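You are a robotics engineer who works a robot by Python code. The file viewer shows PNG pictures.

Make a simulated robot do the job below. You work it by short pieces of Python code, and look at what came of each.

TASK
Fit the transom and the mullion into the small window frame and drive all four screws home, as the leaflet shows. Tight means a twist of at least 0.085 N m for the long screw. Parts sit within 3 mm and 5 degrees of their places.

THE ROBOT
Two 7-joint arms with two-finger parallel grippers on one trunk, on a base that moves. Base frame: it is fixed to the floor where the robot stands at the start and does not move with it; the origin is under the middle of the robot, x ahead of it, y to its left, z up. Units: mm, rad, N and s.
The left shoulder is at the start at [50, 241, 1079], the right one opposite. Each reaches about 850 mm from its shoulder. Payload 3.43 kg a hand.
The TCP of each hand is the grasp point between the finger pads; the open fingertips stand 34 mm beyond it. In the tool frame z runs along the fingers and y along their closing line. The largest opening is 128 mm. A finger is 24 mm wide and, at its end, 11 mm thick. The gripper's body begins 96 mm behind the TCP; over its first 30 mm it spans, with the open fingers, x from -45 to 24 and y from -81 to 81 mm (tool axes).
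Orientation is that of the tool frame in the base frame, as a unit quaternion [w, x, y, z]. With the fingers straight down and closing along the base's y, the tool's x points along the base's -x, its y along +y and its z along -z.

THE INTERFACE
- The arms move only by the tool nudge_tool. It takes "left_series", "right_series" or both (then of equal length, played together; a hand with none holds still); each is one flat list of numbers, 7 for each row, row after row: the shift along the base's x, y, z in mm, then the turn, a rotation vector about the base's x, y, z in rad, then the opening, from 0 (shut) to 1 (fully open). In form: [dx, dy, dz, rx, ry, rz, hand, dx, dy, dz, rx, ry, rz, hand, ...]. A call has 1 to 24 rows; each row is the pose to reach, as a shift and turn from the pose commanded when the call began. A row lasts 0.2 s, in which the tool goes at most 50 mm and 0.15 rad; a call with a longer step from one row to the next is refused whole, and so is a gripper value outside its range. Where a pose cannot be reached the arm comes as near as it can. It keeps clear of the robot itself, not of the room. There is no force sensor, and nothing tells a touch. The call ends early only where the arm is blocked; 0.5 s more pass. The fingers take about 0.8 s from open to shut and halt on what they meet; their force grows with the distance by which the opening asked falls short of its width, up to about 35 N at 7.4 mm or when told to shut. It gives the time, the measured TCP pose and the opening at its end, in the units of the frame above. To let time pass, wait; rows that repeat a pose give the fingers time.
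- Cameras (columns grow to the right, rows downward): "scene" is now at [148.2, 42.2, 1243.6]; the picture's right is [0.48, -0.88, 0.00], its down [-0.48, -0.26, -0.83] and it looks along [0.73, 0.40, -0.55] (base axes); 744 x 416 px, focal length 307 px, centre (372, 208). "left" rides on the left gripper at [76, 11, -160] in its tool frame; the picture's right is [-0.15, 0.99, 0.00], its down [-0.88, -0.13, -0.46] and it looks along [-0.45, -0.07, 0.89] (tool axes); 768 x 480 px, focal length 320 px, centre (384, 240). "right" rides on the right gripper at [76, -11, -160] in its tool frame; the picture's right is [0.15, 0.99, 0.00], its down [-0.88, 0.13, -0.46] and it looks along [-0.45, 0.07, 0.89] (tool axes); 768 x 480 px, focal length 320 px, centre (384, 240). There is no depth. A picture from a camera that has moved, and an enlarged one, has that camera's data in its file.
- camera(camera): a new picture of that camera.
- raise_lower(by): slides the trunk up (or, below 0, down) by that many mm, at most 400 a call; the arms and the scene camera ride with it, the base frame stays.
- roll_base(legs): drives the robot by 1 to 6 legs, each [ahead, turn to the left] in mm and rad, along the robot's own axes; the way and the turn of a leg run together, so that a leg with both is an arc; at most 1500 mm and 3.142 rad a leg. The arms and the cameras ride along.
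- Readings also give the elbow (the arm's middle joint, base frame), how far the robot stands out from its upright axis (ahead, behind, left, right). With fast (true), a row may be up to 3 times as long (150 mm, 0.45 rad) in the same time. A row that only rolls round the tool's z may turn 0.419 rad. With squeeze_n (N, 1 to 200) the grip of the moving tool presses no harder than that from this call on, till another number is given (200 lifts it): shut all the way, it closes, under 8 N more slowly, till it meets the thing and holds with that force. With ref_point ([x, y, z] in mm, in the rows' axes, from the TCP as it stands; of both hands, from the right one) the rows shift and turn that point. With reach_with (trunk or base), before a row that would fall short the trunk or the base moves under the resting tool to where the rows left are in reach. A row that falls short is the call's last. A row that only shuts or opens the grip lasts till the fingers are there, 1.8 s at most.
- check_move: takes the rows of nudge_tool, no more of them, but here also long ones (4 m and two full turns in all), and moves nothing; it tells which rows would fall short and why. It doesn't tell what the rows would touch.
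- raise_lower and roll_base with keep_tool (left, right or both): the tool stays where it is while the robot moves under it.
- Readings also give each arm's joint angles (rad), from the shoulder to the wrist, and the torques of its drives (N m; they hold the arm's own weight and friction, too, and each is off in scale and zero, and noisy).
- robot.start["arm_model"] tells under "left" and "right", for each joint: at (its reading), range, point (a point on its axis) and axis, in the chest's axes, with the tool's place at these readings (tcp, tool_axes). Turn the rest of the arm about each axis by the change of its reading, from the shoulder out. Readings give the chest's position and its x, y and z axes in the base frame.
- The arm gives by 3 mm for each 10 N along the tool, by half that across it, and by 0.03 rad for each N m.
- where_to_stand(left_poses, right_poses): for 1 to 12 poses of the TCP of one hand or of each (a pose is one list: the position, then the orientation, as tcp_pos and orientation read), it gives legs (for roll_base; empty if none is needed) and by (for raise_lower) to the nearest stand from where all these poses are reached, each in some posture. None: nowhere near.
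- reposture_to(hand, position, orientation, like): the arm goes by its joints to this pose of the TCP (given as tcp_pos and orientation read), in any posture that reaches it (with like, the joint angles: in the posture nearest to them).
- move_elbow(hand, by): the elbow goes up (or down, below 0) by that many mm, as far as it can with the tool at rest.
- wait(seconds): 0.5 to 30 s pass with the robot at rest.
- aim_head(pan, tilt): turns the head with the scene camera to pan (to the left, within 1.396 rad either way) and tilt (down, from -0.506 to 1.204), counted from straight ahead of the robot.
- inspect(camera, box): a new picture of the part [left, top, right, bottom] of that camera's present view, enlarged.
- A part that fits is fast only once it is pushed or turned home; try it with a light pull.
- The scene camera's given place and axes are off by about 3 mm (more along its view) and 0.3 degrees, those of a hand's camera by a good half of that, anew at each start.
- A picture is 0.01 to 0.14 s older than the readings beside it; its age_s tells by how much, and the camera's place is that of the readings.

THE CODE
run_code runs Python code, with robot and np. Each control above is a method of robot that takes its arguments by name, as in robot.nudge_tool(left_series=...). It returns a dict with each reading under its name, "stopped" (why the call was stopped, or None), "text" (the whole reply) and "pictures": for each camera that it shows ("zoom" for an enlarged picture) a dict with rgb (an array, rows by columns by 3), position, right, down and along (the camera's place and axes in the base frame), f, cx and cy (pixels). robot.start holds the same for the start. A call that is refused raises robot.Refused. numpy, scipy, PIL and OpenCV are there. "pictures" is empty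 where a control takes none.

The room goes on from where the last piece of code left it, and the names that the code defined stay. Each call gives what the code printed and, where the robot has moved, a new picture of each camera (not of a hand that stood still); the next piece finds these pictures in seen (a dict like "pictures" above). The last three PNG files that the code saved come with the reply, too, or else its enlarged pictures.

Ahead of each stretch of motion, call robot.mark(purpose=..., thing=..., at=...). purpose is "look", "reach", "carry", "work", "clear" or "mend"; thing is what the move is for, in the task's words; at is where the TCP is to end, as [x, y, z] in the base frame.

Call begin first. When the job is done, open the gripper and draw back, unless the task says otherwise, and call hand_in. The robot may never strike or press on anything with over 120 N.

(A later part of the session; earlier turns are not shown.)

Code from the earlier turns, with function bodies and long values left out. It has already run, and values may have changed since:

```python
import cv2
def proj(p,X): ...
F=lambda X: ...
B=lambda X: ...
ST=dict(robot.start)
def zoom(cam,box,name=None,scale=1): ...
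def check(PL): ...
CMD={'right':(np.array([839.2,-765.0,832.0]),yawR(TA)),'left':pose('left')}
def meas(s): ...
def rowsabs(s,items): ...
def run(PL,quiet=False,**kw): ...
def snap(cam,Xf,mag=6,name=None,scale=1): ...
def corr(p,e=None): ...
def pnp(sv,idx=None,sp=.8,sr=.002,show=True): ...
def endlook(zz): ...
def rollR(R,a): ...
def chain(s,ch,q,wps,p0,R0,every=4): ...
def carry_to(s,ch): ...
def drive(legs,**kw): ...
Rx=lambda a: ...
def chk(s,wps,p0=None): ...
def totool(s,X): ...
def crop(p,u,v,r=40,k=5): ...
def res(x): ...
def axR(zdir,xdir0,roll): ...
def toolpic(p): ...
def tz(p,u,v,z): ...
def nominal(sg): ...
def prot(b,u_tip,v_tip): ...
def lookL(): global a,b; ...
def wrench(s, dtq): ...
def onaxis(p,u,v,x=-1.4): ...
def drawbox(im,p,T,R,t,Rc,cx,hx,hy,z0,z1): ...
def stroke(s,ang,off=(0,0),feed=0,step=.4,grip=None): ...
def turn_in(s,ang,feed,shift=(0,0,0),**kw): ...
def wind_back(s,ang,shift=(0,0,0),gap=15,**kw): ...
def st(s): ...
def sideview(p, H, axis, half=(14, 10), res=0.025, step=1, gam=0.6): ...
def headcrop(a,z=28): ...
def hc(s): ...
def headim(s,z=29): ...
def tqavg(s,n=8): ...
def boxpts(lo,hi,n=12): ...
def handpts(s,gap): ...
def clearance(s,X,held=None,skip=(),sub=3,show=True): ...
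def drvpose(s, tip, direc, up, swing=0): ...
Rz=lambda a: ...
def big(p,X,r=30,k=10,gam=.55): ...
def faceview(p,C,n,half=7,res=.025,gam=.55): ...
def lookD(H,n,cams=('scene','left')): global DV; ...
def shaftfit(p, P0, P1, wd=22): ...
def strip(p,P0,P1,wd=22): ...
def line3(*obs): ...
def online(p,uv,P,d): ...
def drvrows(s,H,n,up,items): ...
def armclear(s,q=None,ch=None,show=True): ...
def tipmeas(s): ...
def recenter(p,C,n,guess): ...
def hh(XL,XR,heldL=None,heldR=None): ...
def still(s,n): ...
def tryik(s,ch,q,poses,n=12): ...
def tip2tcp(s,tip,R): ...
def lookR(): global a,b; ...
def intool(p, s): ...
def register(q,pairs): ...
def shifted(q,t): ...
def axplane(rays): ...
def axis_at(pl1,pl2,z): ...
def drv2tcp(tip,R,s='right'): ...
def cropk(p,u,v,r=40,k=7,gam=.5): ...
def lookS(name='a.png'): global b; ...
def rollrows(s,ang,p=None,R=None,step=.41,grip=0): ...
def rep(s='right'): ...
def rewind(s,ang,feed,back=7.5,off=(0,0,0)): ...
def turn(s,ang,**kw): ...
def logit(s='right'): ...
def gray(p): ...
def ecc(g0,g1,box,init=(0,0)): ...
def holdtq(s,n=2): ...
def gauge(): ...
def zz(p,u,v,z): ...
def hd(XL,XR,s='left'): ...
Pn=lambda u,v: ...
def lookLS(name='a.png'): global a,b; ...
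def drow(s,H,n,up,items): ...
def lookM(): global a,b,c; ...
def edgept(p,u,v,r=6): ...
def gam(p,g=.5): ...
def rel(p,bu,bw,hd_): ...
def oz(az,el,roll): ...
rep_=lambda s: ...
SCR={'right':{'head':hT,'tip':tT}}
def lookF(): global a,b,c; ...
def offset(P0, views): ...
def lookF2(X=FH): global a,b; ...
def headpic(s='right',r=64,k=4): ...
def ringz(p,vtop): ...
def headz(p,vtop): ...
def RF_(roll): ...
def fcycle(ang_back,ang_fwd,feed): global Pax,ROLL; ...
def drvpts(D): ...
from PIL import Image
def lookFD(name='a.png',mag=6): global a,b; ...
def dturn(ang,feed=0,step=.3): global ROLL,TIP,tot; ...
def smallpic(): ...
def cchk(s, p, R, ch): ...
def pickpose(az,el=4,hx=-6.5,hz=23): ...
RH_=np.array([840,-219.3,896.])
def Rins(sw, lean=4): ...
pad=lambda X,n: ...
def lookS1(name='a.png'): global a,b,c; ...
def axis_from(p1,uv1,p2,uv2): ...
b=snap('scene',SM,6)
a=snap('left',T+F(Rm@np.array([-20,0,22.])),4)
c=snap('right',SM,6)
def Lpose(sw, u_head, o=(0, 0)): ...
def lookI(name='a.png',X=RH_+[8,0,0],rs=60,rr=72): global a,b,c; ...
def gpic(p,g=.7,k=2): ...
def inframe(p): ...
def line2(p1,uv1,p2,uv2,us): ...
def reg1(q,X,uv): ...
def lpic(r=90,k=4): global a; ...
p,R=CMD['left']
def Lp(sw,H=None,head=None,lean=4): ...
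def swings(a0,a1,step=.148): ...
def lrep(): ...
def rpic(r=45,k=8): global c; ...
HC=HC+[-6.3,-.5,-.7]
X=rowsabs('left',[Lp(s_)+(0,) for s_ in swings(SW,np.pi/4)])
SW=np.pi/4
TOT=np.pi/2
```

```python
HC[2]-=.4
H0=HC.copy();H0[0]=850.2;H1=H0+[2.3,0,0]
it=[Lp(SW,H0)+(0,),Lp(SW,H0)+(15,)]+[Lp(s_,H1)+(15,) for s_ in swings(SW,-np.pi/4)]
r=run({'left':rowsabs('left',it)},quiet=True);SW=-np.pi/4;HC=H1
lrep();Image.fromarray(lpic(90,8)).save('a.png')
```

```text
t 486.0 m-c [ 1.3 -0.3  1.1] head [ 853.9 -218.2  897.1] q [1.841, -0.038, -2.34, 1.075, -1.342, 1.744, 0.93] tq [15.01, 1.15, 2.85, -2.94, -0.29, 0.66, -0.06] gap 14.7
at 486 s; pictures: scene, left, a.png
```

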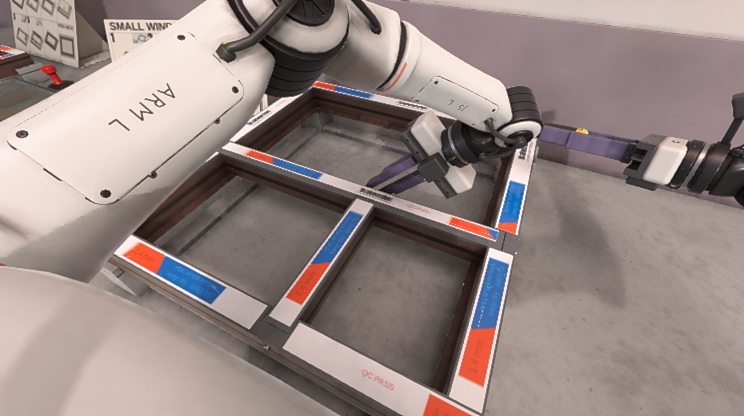

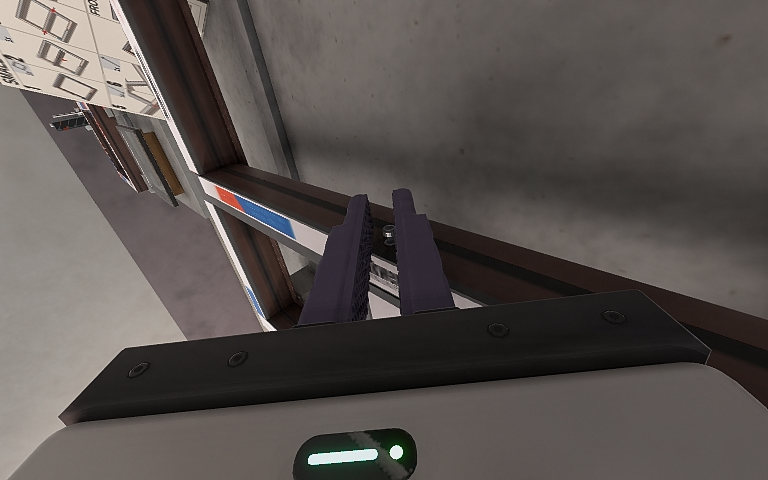

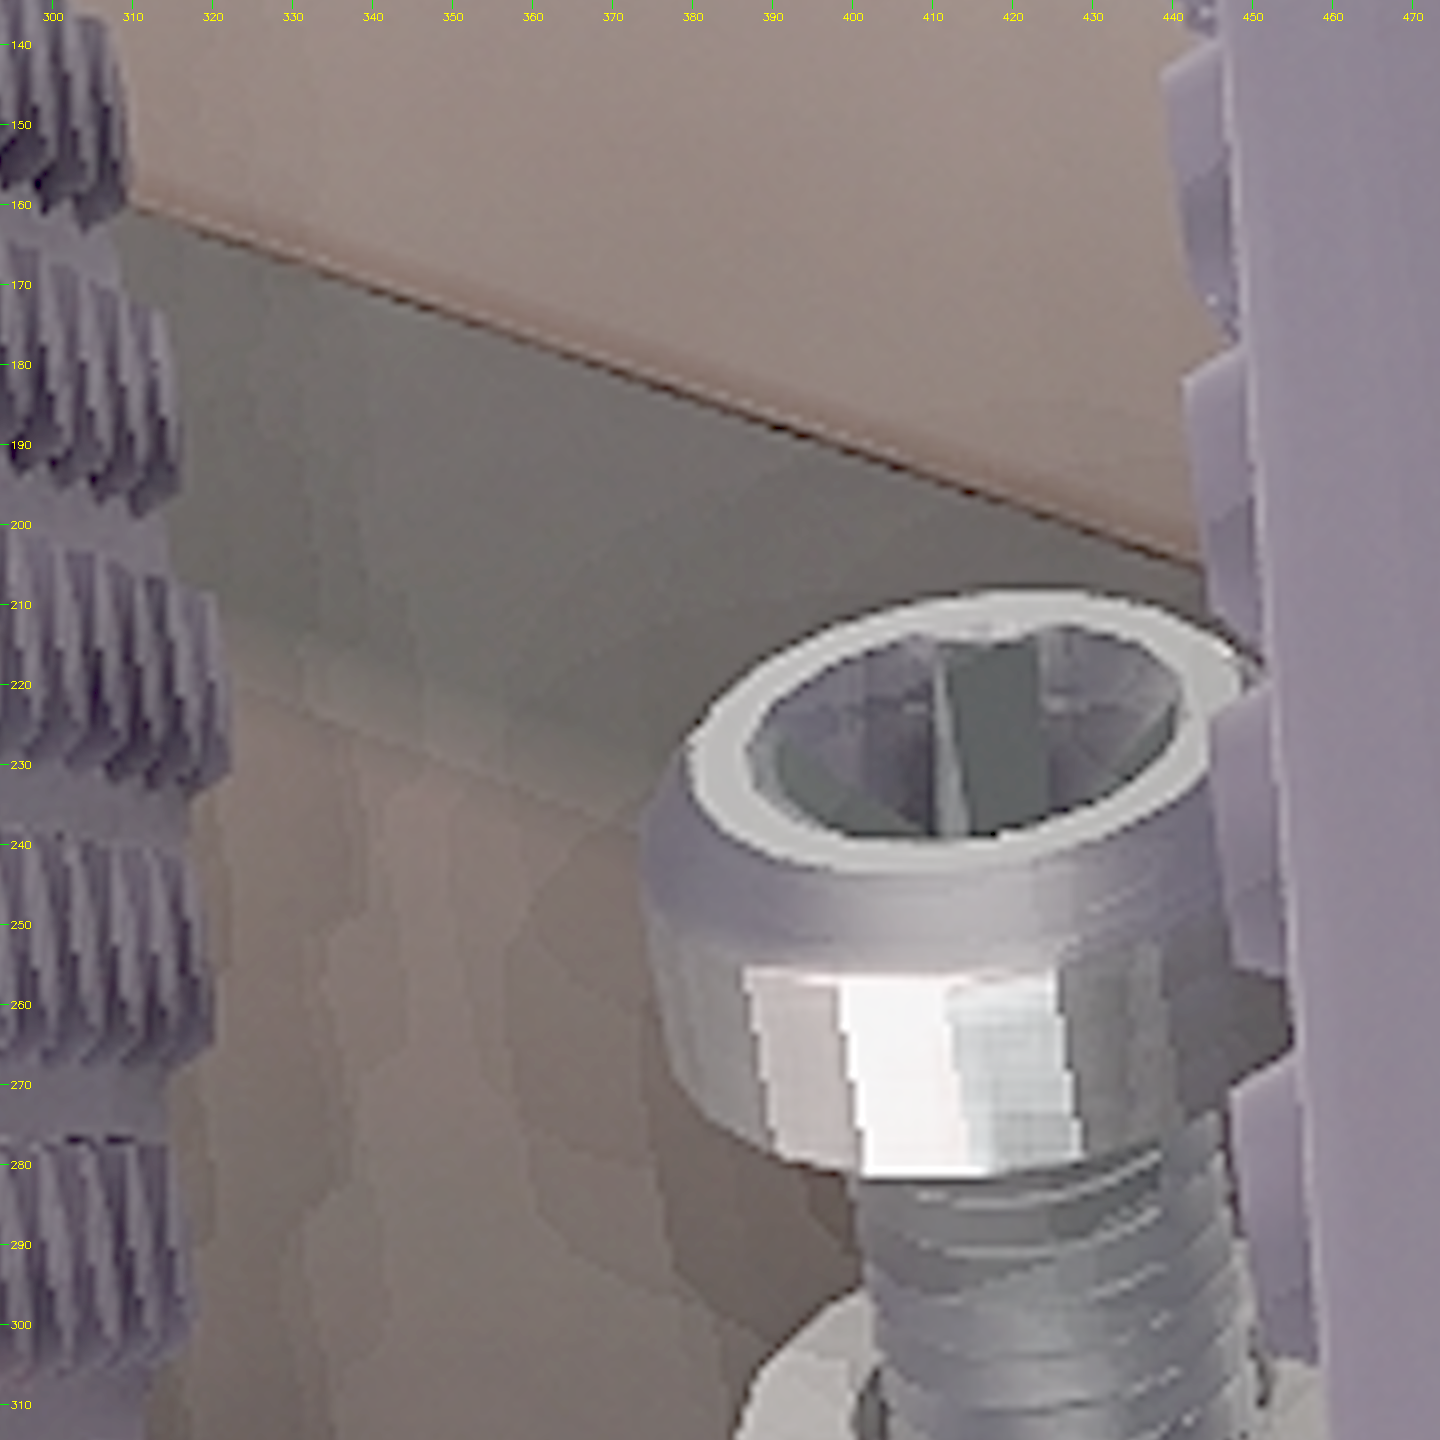

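```python
Image.fromarray(cropk(a,412,275,72,8,.5)).save('a.png')
q=toolpic(a)
for dx in(0,-4.1,-10.4):
    print(dx,[proj(q,np.array([-8.7+dx,2.9,21.8+.07*(3.4-dx)+dz])).round(1) for dz in(0,-4.4)])
```

```text
0 [array([416.3, 222.2]), array([416.9, 240.1])]
-4.1 [array([421.7, 255.9]), array([422.4, 274.3])]
-10.4 [array([429.8, 306.3]), array([430.7, 325.4])]
at 486 s; pictures: a.png
```

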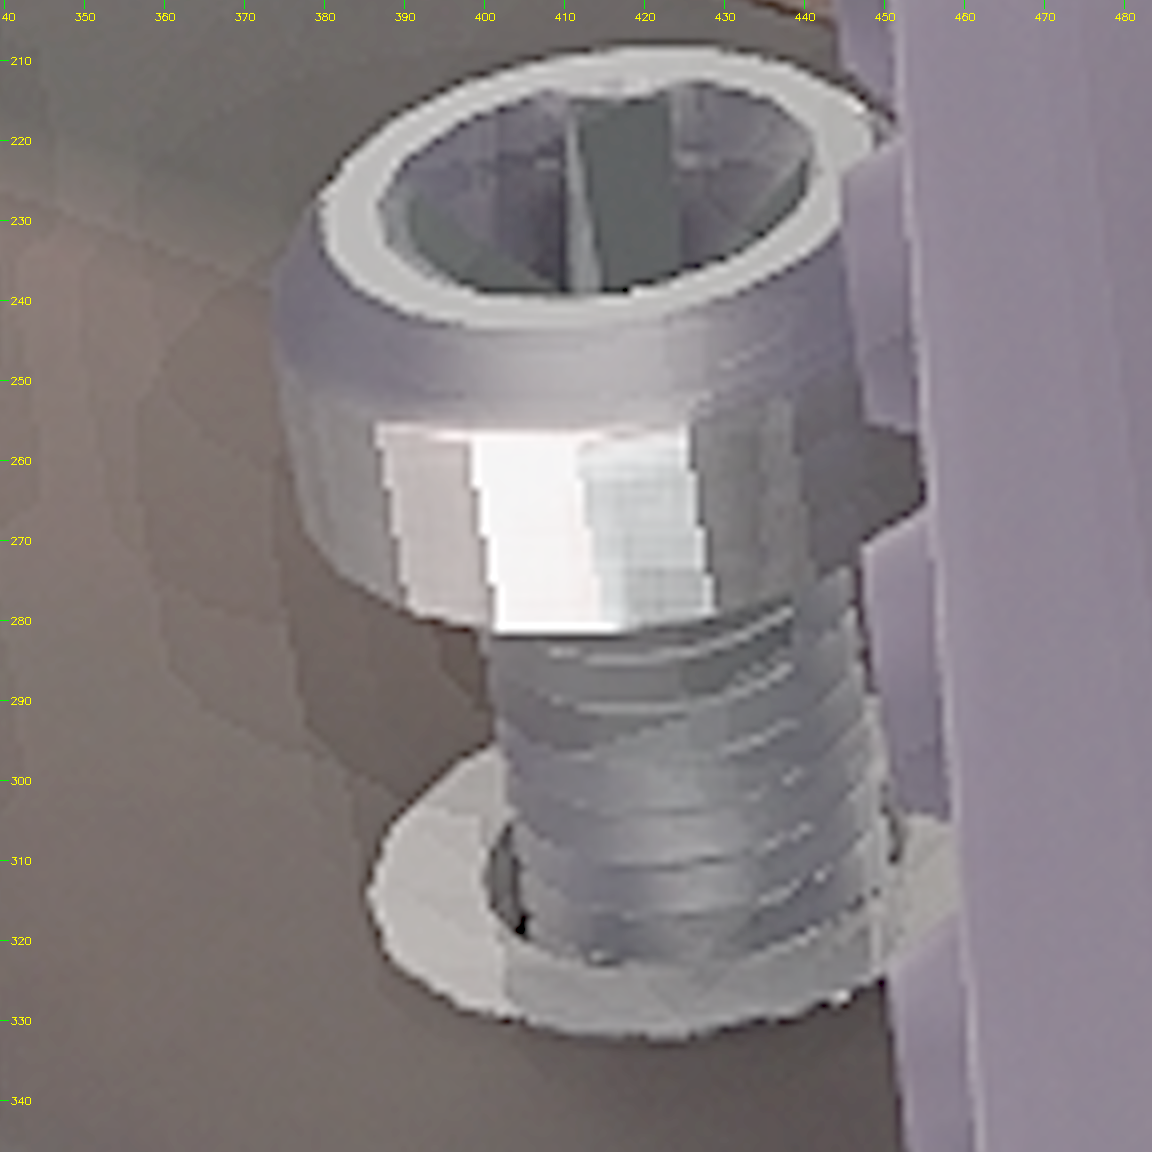

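```python
AX=np.array([-217.8,892.5]);DL=3.;U=851.0;Q=np.pi/4
def Lq(sw,u,g): return Lp(sw,np.array([u,AX[0]+DL*np.sin(sw),AX[1]+DL*np.cos(sw)]))+(g,)
def spic():
    global a
    a=zoom('left',[320,190,448,270]);return cropk(a,390,250,80,3,.5)
def lcycle(feed=.375,pre=(),lift=.8,dwell=0):
    global U,TOT
    sw=swings(-Q,Q);it=list(pre)+[Lq(-Q,U,0)]*(1+dwell)+[Lq(s_,U-feed*(k+1)/len(sw),0) for k,s_ in enumerate(sw)];U-=feed
    n1=len(it);it+=[Lq(Q,U,15)];sw=swings(Q,-Q)
    it+=[Lq(s_,U+lift*min(1,(len(sw)-1-k)/3),15) for k,s_ in enumerate(sw)]
    if len(it)<=24: run({'left':rowsabs('left',it)},quiet=True)
    else:
        run({'left':rowsabs('left',it[:n1])},quiet=True);lrep();run({'left':rowsabs('left',it[n1:])},quiet=True)
    TOT+=2*Q;lrep();return spic()
ims=[lcycle(pre=[Lq(-Q,U,15)]),lcycle()]
Image.fromarray(np.hstack(ims)).save('a.png')
```

```text
t 489.3 m-c [ 1.2 -2.4  0.9] head [ 852.1 -218.2  895.6] q [1.573, 0.894, -1.789, 1.236, -0.681, 1.253, 0.082] tq [13.93, 3.01, 5.64, -1.19, 0.14, 0.16, -0.1] gap 7.7
t 492.6 m-c [-0.5 -1.2  0.7] head [ 850.2 -221.1  895.3] q [1.85, -0.042, -2.347, 1.091, -1.328, 1.735, 0.941] tq [15.83, 1.93, 2.72, -2.85, -0.46, 0.54, 0.04] gap 14.8
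t 498.7 m-c [ 0.6 -0.6  0.3] head [ 850.9 -220.5  894.9] q [1.824, -0.021, -2.297, 1.093, -1.382, 1.761, 0.951] tq [15.95, 1.82, 2.73, -2.62, -0.41, 0.55, 0.04] gap 14.8
at 499 s; pictures: scene, left, a.png
```

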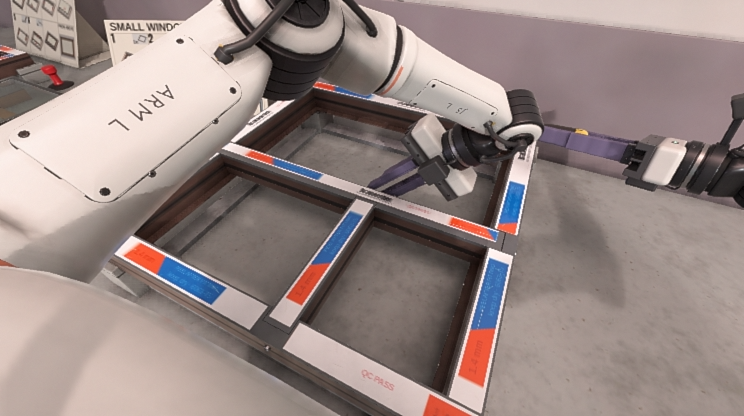

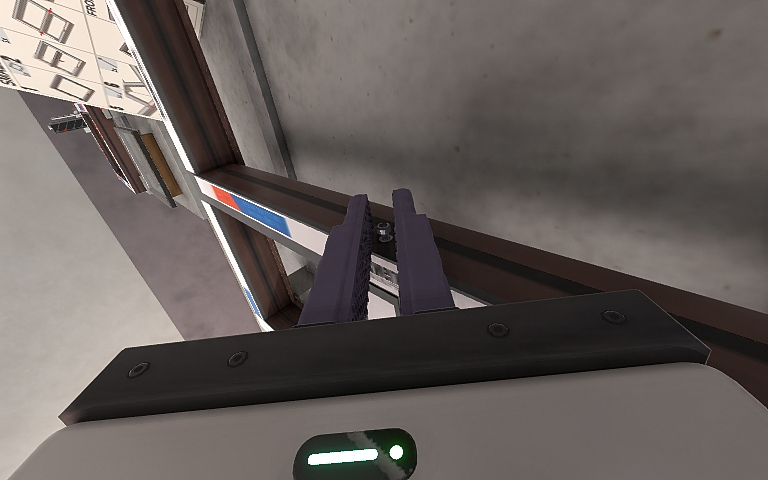

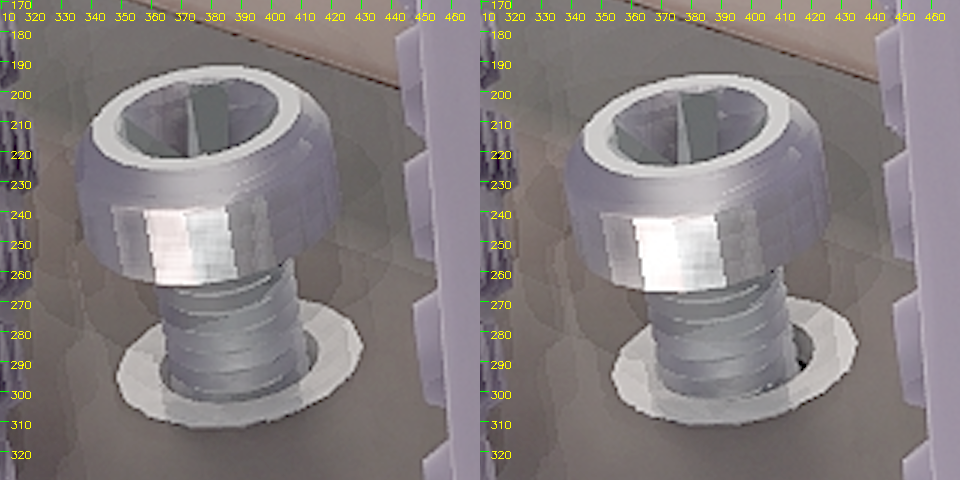

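```python
AX=np.array([-218.5,894.1]);DL=1.4
ims=[lcycle() for i in range(6)]
Image.fromarray(np.vstack([np.hstack(ims[:3]),np.hstack(ims[3:])])).save('a.png');print(U,TOT)
```

```text
t 504.6 m-c [-1.4  0.2  1.1] head [ 848.5 -219.3  896.2] q [1.819, -0.007, -2.279, 1.105, -1.398, 1.768, 0.956] tq [15.79, 1.69, 3.09, -2.41, -0.44, 0.54, 0.03] gap 14.8
t 510.5 m-c [-0.8  0.1  1.1] head [ 848.7 -219.4  896.2] q [1.829, -0.017, -2.297, 1.094, -1.375, 1.766, 0.953] tq [15.4, 1.22, 2.61, -3.04, -0.32, 0.71, -0.04] gap 14.8
t 516.6 m-c [-0.4 -0.1 -0. ] head [ 848.8 -219.6  895.1] q [1.822, -0.014, -2.285, 1.101, -1.389, 1.773, 0.96] tq [16.06, 1.5, 2.78, -2.67, -0.48, 0.58, 0.03] gap 14.8
t 522.5 m-c [ 0.3 -0.2  1.1] head [ 849.1 -219.7  896.1] q [1.824, -0.014, -2.29, 1.101, -1.384, 1.765, 0.96] tq [15.82, 1.76, 3.04, -2.44, -0.42, 0.55, 0.04] gap 14.8
t 528.5 m-c [ 0.1 -0.2  0.3] head [ 848.4 -219.6  895.4] q [1.834, -0.016, -2.293, 1.101, -1.374, 1.768, 0.951] tq [15.84, 1.34, 2.75, -2.66, -0.44, 0.55, -0.06] gap 14.8
t 534.5 m-c [ 0.8 -0.6  1.9] head [ 848.8 -220.   897. ] q [1.82, -0.012, -2.286, 1.098, -1.388, 1.77, 0.958] tq [15.27, 1.71, 2.57, -2.83, -0.46, 0.72, -0.02] gap 14.8
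848.0 14.137166941154069
at 534 s; pictures: scene, a.png
```

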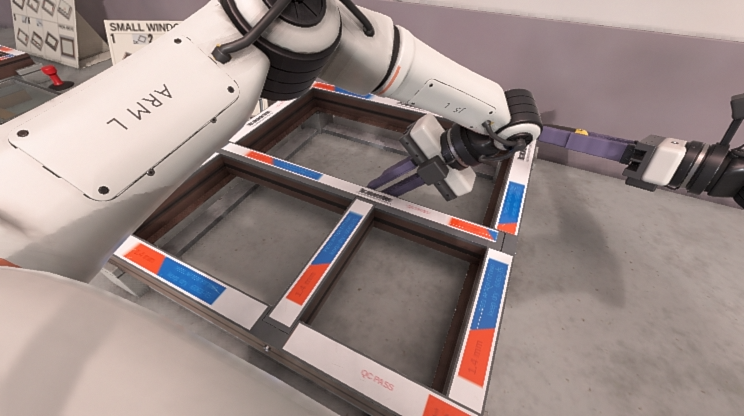

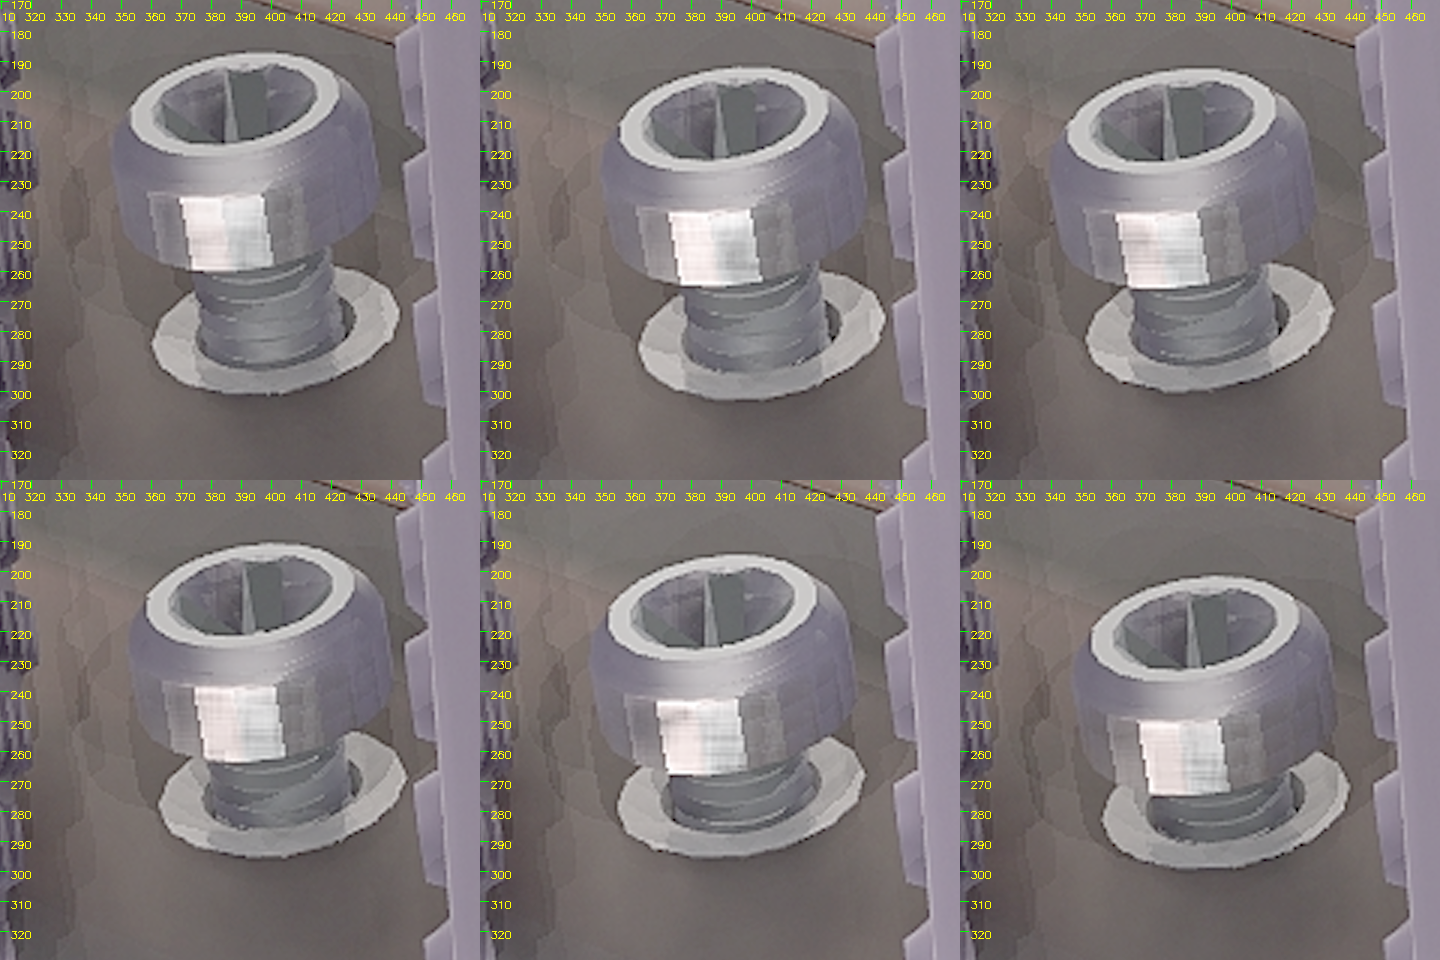

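```python
ims=[lcycle(feed=.28) for i in range(6)]
Image.fromarray(np.vstack([np.hstack(ims[:3]),np.hstack(ims[3:])])).save('a.png');print(U,TOT)
```

```text
t 540.6 m-c [-0.1  0.2  1.6] head [ 847.5 -219.3  896.7] q [1.833, -0.016, -2.293, 1.101, -1.374, 1.768, 0.953] tq [15.45, 1.92, 2.92, -2.54, -0.36, 0.57, 0.0] gap 14.8
t 546.7 m-c [ 0.7 -1.3  1.7] head [ 848.  -220.8  896.8] q [1.836, -0.017, -2.304, 1.107, -1.365, 1.761, 0.96] tq [15.08, 1.24, 2.7, -2.99, -0.37, 0.72, -0.06] gap 14.8
t 552.4 m-c [ 0.9 -1.7  1.3] head [ 848.1 -221.2  896.4] q [1.84, -0.017, -2.302, 1.112, -1.367, 1.761, 0.958] tq [15.81, 1.83, 2.91, -2.63, -0.44, 0.57, 0.04] gap 14.8
t 558.3 m-c [-0.4 -0.4 -0.7] head [ 846.6 -219.8  894.4] q [1.847, -0.021, -2.311, 1.115, -1.358, 1.758, 0.96] tq [15.49, 1.83, 2.95, -2.41, -0.23, 0.71, 0.03] gap 14.8
t 564.7 m-c [-0.2  1.1 -1.2] head [ 846.4 -218.4  893.9] q [1.841, -0.019, -2.314, 1.117, -1.358, 1.751, 0.962] tq [14.85, 1.94, 2.82, -1.88, 0.36, 1.1, 0.08] gap 14.8
t 570.7 m-c [ 1.2 -1.2  0.1] head [ 847.7 -220.6  895.2] q [1.843, -0.028, -2.323, 1.121, -1.356, 1.745, 0.969] tq [14.4, 1.23, 2.57, -2.5, 0.3, 1.19, 0.02] gap 14.8
846.3200000000002 23.561944901923454
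at 571 s; pictures: scene, a.png
```

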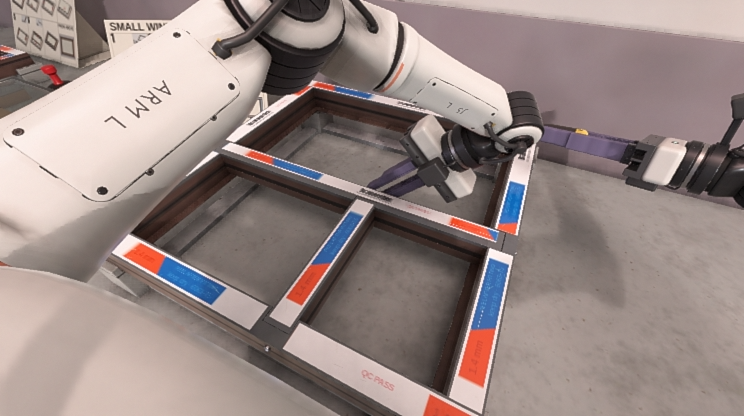

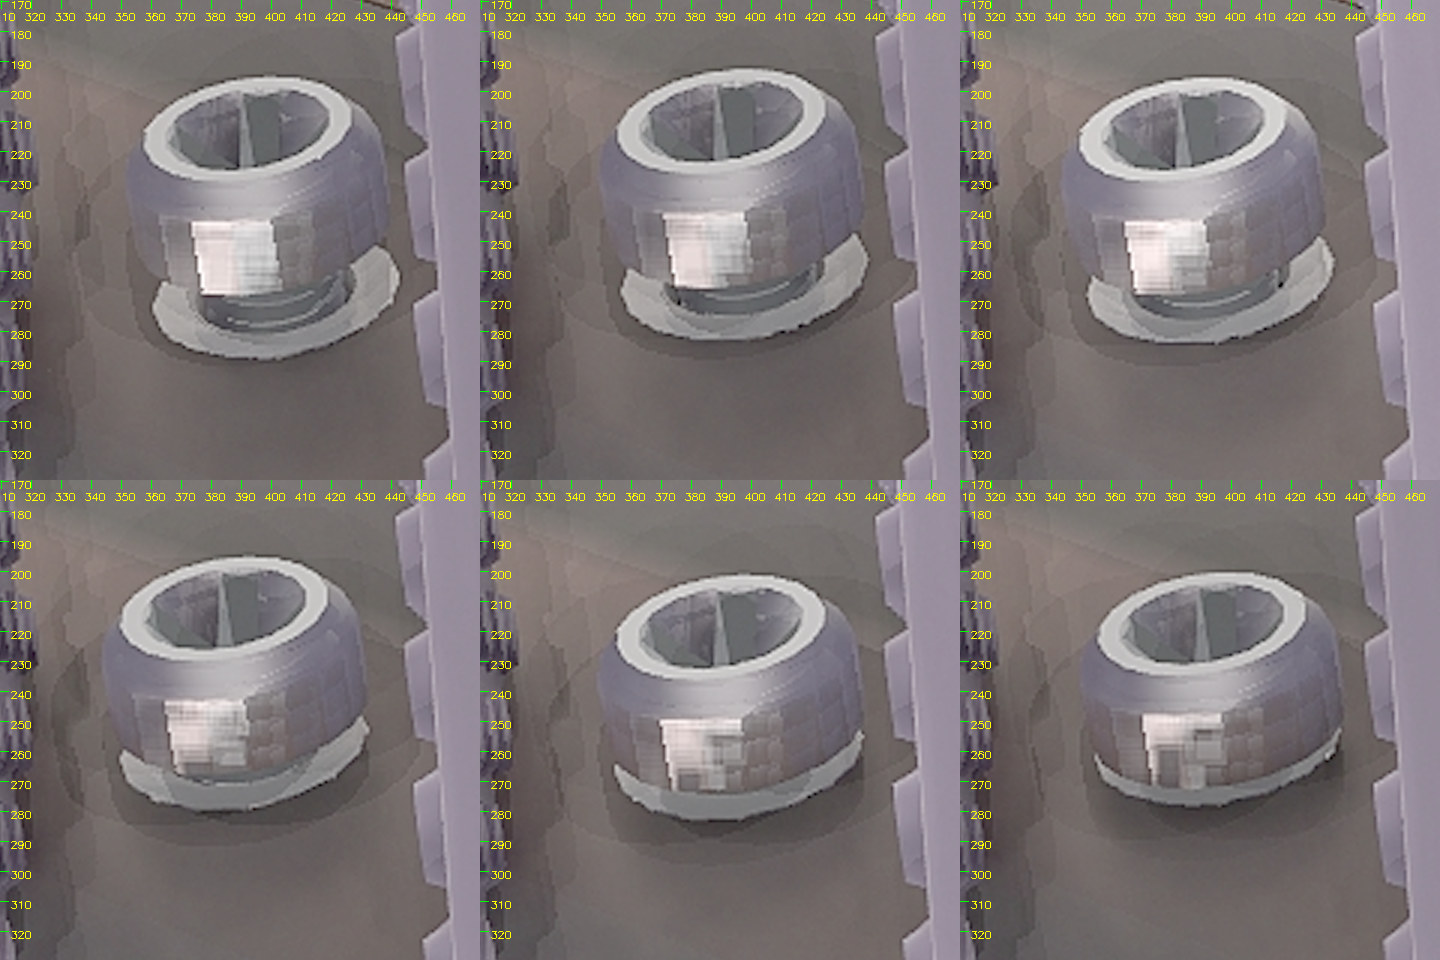

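```python
U=846.9
def gappic():
    b=snap('scene',np.array([811,-219,911.6]),6);return cropk(b,*proj(corr(b),B([811,-219,911.6])),80,3,.7)
g0=gappic()
ims=[];gs=[]
for i in range(3): ims.append(lcycle(feed=0,lift=1.0));gs.append(gappic())
Image.fromarray(np.vstack([np.hstack(ims),np.hstack([g0]+gs[1:])])).save('a.png');print(U,TOT)
```

```text
t 576.8 m-c [ 0.6 -0.7 -0.4] head [ 847.4 -220.2  894.7] q [1.836, -0.026, -2.321, 1.105, -1.353, 1.751, 0.956] tq [15.82, 1.95, 2.78, -2.62, -0.42, 0.57, 0.01] gap 14.8
t 582.7 m-c [ 0.2 -1.   1.4] head [ 847.  -220.5  896.5] q [1.848, -0.026, -2.325, 1.115, -1.344, 1.745, 0.958] tq [15.18, 1.99, 2.79, -2.09, 0.14, 0.97, 0.07] gap 14.8
t 588.9 m-c [-0.2 -0.1  1.7] head [ 846.9 -219.4  896.9] q [1.85, -0.031, -2.332, 1.117, -1.344, 1.744, 0.963] tq [14.39, 1.3, 2.47, -2.52, 0.28, 1.17, 0.0] gap 14.8
846.9 28.27433388230815
at 589 s; pictures: scene, a.png
```

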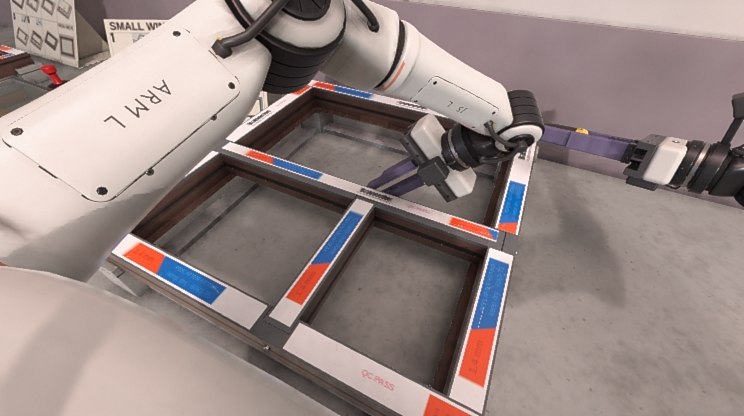

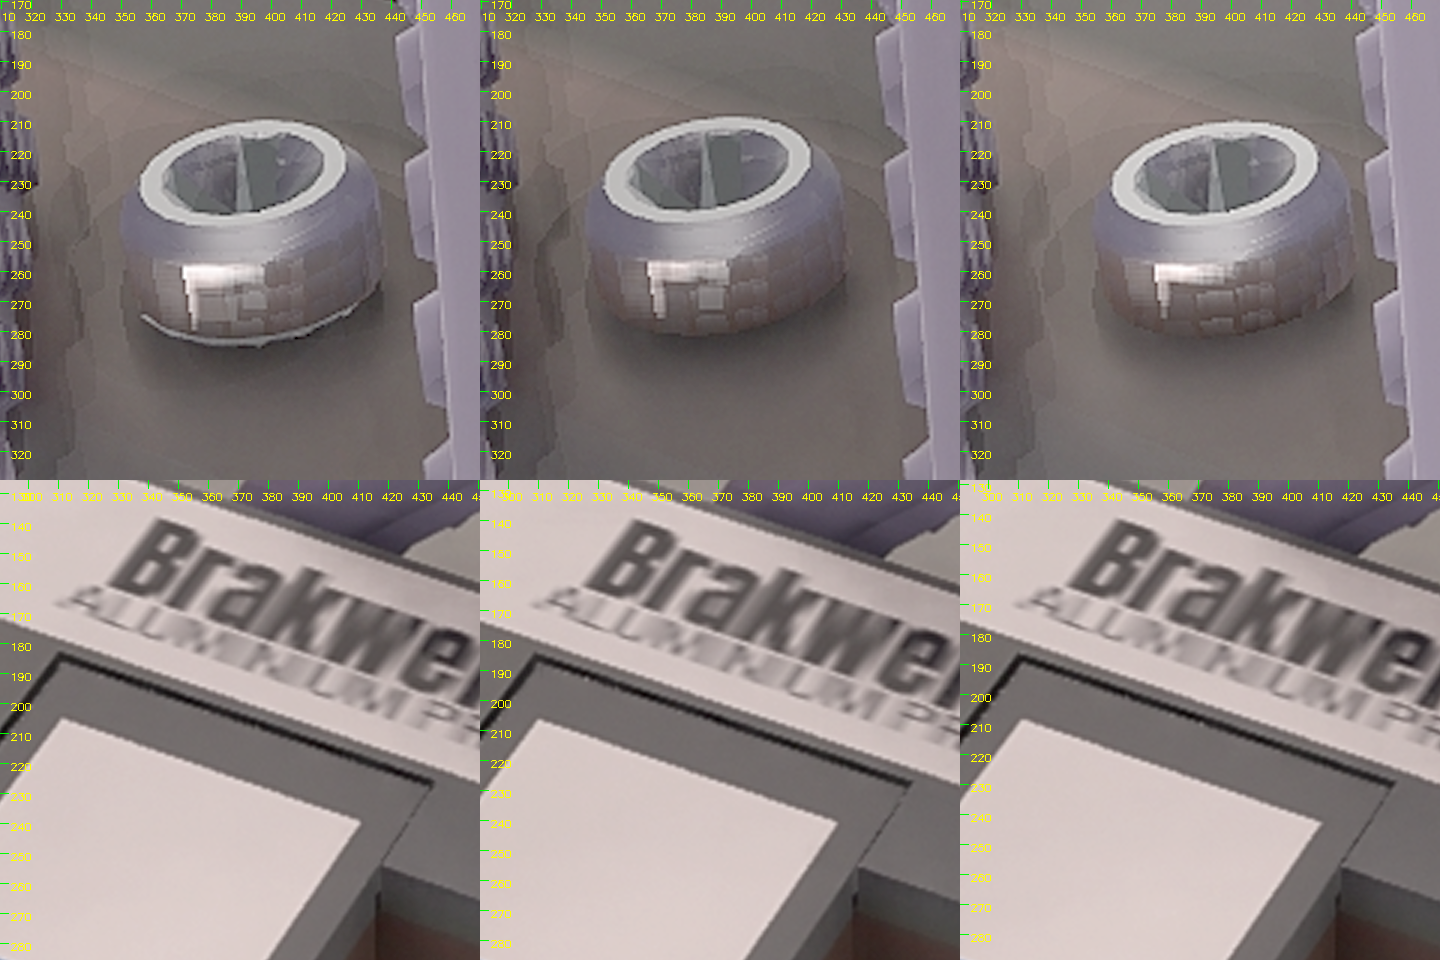

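```python
def sh(i0,i1,box):
    x0,y0,x1,y1=box;A=cv2.cvtColor(i0,cv2.COLOR_RGB2GRAY).astype(np.float32);Bm=cv2.cvtColor(i1,cv2.COLOR_RGB2GRAY).astype(np.float32)
    W=np.array([[1,0,x0],[0,1,y0]],np.float32);cc,W=cv2.findTransformECC(A[y0:y1,x0:x1],Bm,W,cv2.MOTION_TRANSLATION,(3,200,1e-6),None,5);return (W[:,2]-[x0,y0])/3
for g_ in gs: print('label - text (px; 2 px = 1 mm)',(sh(g0,g_,(270,315,375,400))-sh(g0,g_,(110,45,330,150))).round(2))
print(proj(inframe(b),np.array([812,-219,911.6]))-proj(inframe(b),np.array([811,-219,911.6])))
```

```text
label - text (px; 2 px = 1 mm) [-0.11 -0.07]
label - text (px; 2 px = 1 mm) [ 0.03 -0.07]
label - text (px; 2 px = 1 mm) [ 0.12 -0.02]
[ 1.54 -2.15]
at 589 s; pictures: none, as the robot has not moved
```

```python
i0=ims[-1]
it=[Lq(-Q,U,0)]*2+[Lq(s_,U,0) for s_ in swings(-Q,0)]
run({'left':rowsabs('left',it)},quiet=True);lrep();i1=spic()
Image.fromarray(np.hstack([cv2.resize(i,None,fx=1.5,fy=1.5,interpolation=cv2.INTER_CUBIC) for i in(i0,i1)])).save('a.png')
```

```text
t 591.2 m-c [-0.1 -0.8 -0.7] head [ 846.9 -219.3  894.8] q [1.934, 0.546, -2.101, 1.408, -1.159, 1.356, 0.717] tq [12.66, -0.7, 4.61, -0.91, 0.46, 0.43, -0.04] gap 7.3
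at 591 s; pictures: scene, left, a.png
```

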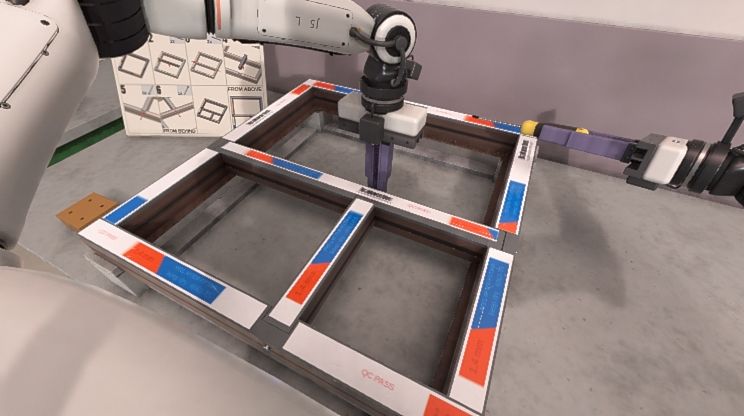

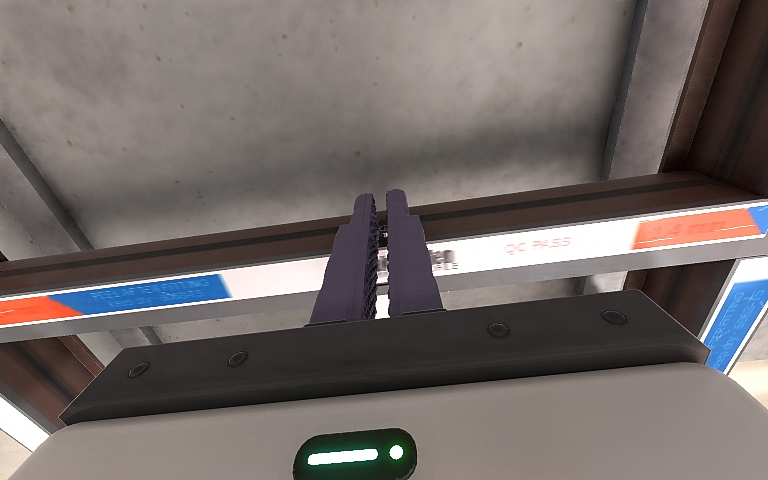

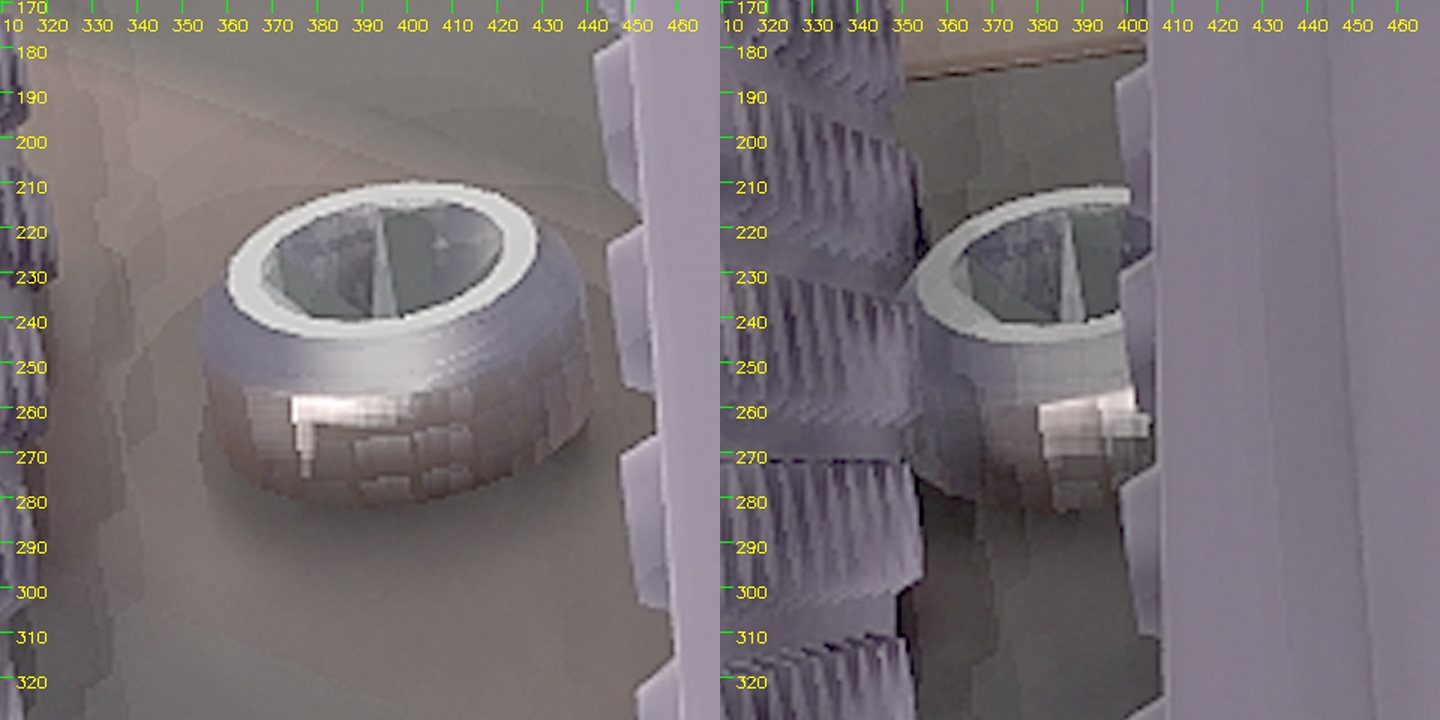

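```python
TOT+=Q;g1=gappic();print((sh(g0,g1,(270,315,375,400))-sh(g0,g1,(110,45,330,150))).round(2))
c=snap('right',np.array([815,-219,905.]),6);cR0=c
Image.fromarray(np.hstack([cv2.resize(g1,(720,720)),cropk(c,*proj(corr(c),B([815,-219,905.])),120,3,.6)])).save('a.png')
```

```text
[-0.27 -0.03]
at 591 s; pictures: a.png
```

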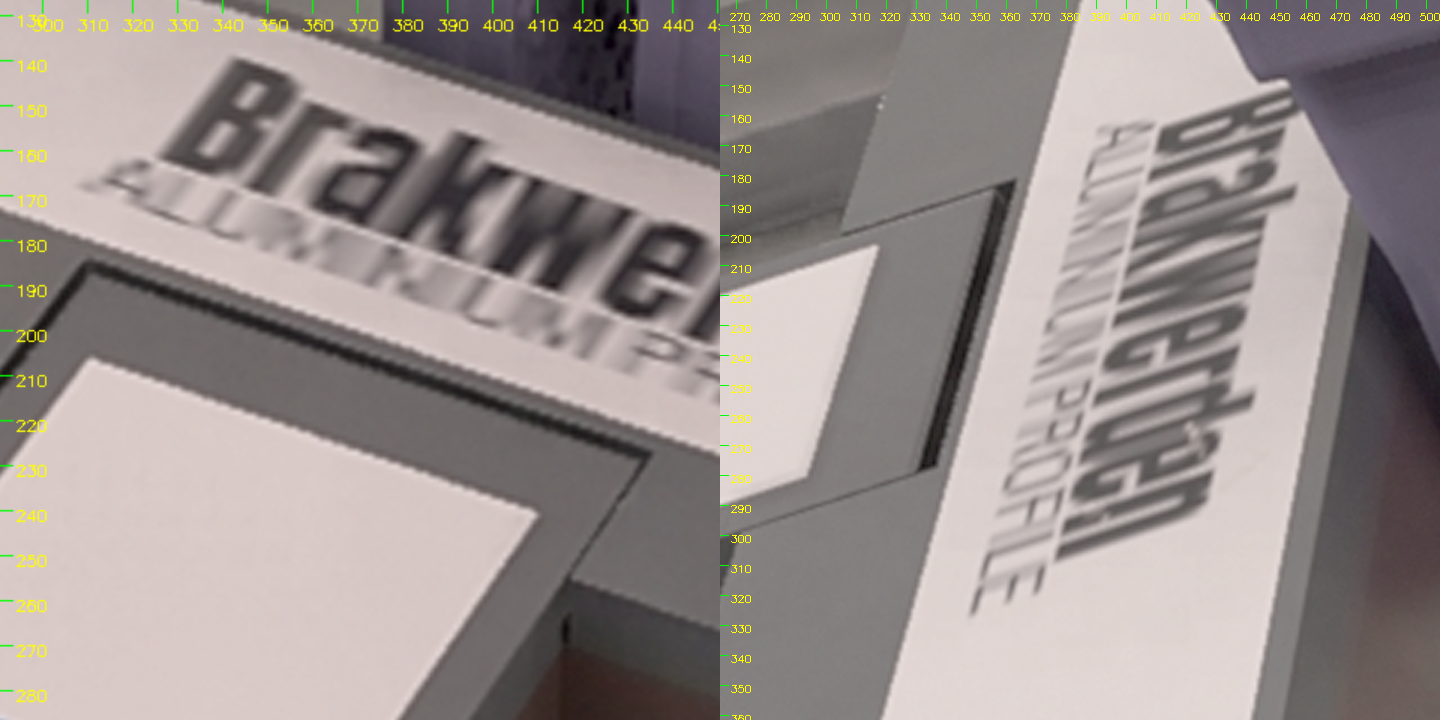

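```python
run({'left':rowsabs('left',[Lq(s_,U,0) for s_ in swings(0,Q)])},quiet=True);lrep();i2=spic();TOT+=Q
g1=gappic();print((sh(g0,g1,(270,315,375,400))-sh(g0,g1,(110,45,330,150))).round(2))
Image.fromarray(np.hstack([cv2.resize(i,None,fx=1.5,fy=1.5,interpolation=cv2.INTER_CUBIC) for i in(i1,i2)])).save('a.png')
```

```text
t 592.8 m-c [ 0.4 -0.5  0.3] head [ 847.4 -218.1  895.5] q [1.583, 0.904, -1.794, 1.257, -0.682, 1.253, 0.094] tq [13.35, 0.48, 5.12, 0.37, 0.57, 0.45, -0.03] gap 7.3
[ 0.29 -0.2 ]
at 593 s; pictures: scene, left, a.png
```

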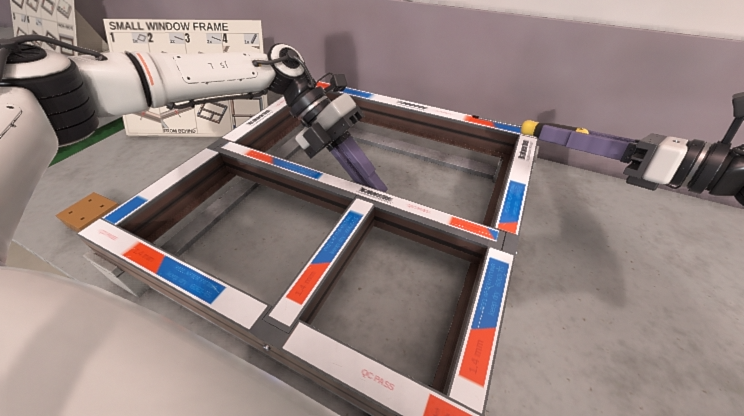

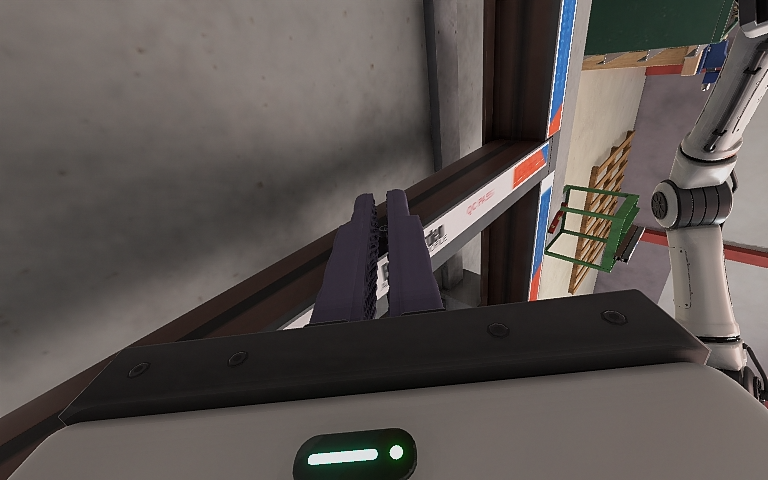

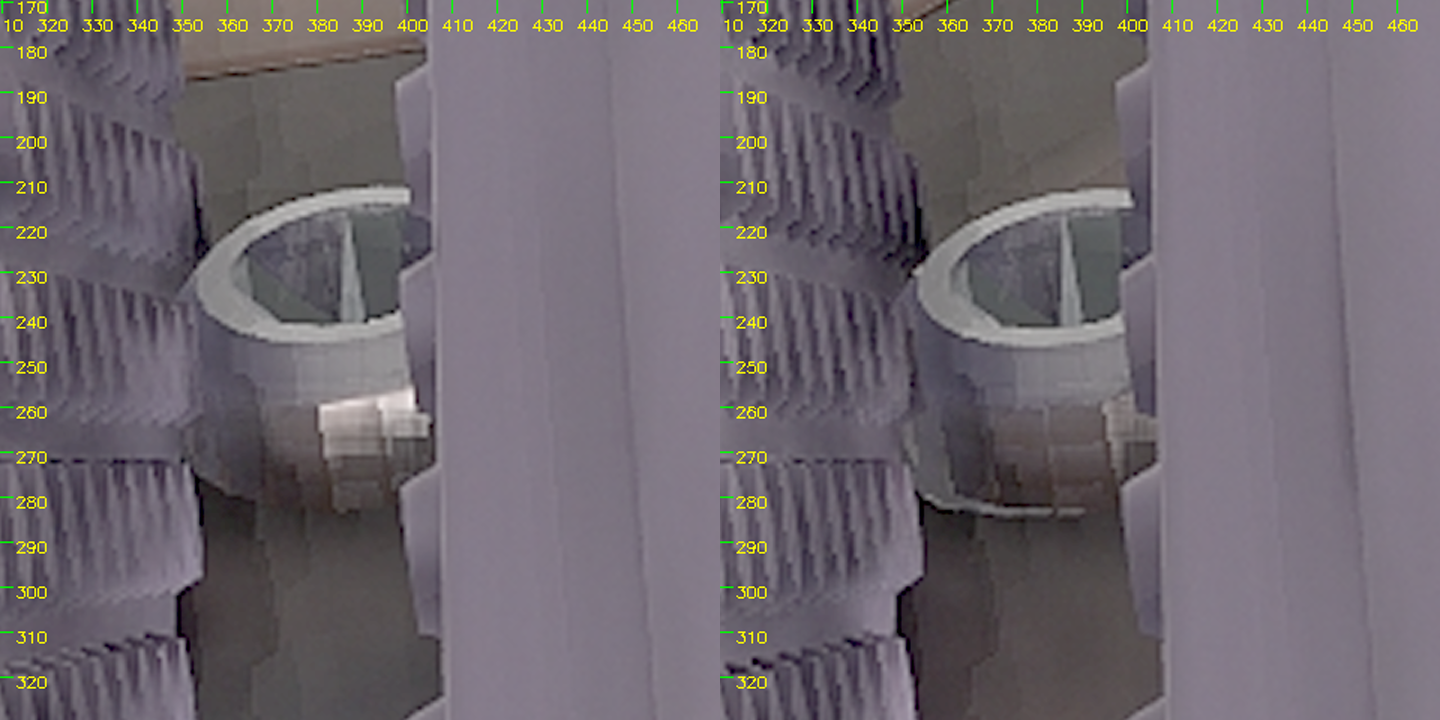

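```python
def lcycle2(a_from,a1,lift=1.0):
    global TOT
    sw=swings(a_from,-Q);it=[Lq(a_from,U,15)]+[Lq(s_,U+lift*min(1,(len(sw)-1-k)/3),15) for k,s_ in enumerate(sw)]
    it+=[Lq(-Q,U,0)]
    run({'left':rowsabs('left',it)},quiet=True);lrep();i0=spic()
    run({'left':rowsabs('left',[Lq(s_,U,0) for s_ in swings(-Q,a1)])},quiet=True);lrep();i1=spic();TOT+=a1+Q
    g1=gappic();print('gap',(sh(g0,g1,(270,315,375,400))-sh(g0,g1,(110,45,330,150))).round(2))
    return i0,i1
A1=np.radians(35);ims=lcycle2(Q,A1);SW=A1
Image.fromarray(np.hstack([cv2.resize(i,None,fx=1.5,fy=1.5,interpolation=cv2.INTER_CUBIC) for i in ims])).save('a.png');print(TOT)
```

```text
t 596.5 m-c [ 1.5 -1.1 -0.1] head [ 848.6 -220.5  894.9] q [1.859, -0.024, -2.335, 1.131, -1.339, 1.731, 0.965] tq [15.17, 2.19, 2.75, -2.34, 0.08, 1.15, 0.0] gap 7.4
t 598.9 m-c [ 0.3 -0.4  0.6] head [ 847.3 -218.3  896. ] q [1.682, 0.867, -1.862, 1.328, -0.826, 1.236, 0.255] tq [13.46, -0.41, 5.26, 0.27, 0.55, 0.39, -0.02] gap 7.3
gap [-0.21 -0.94]
31.24139361069851
at 599 s; pictures: scene, left, a.png
```

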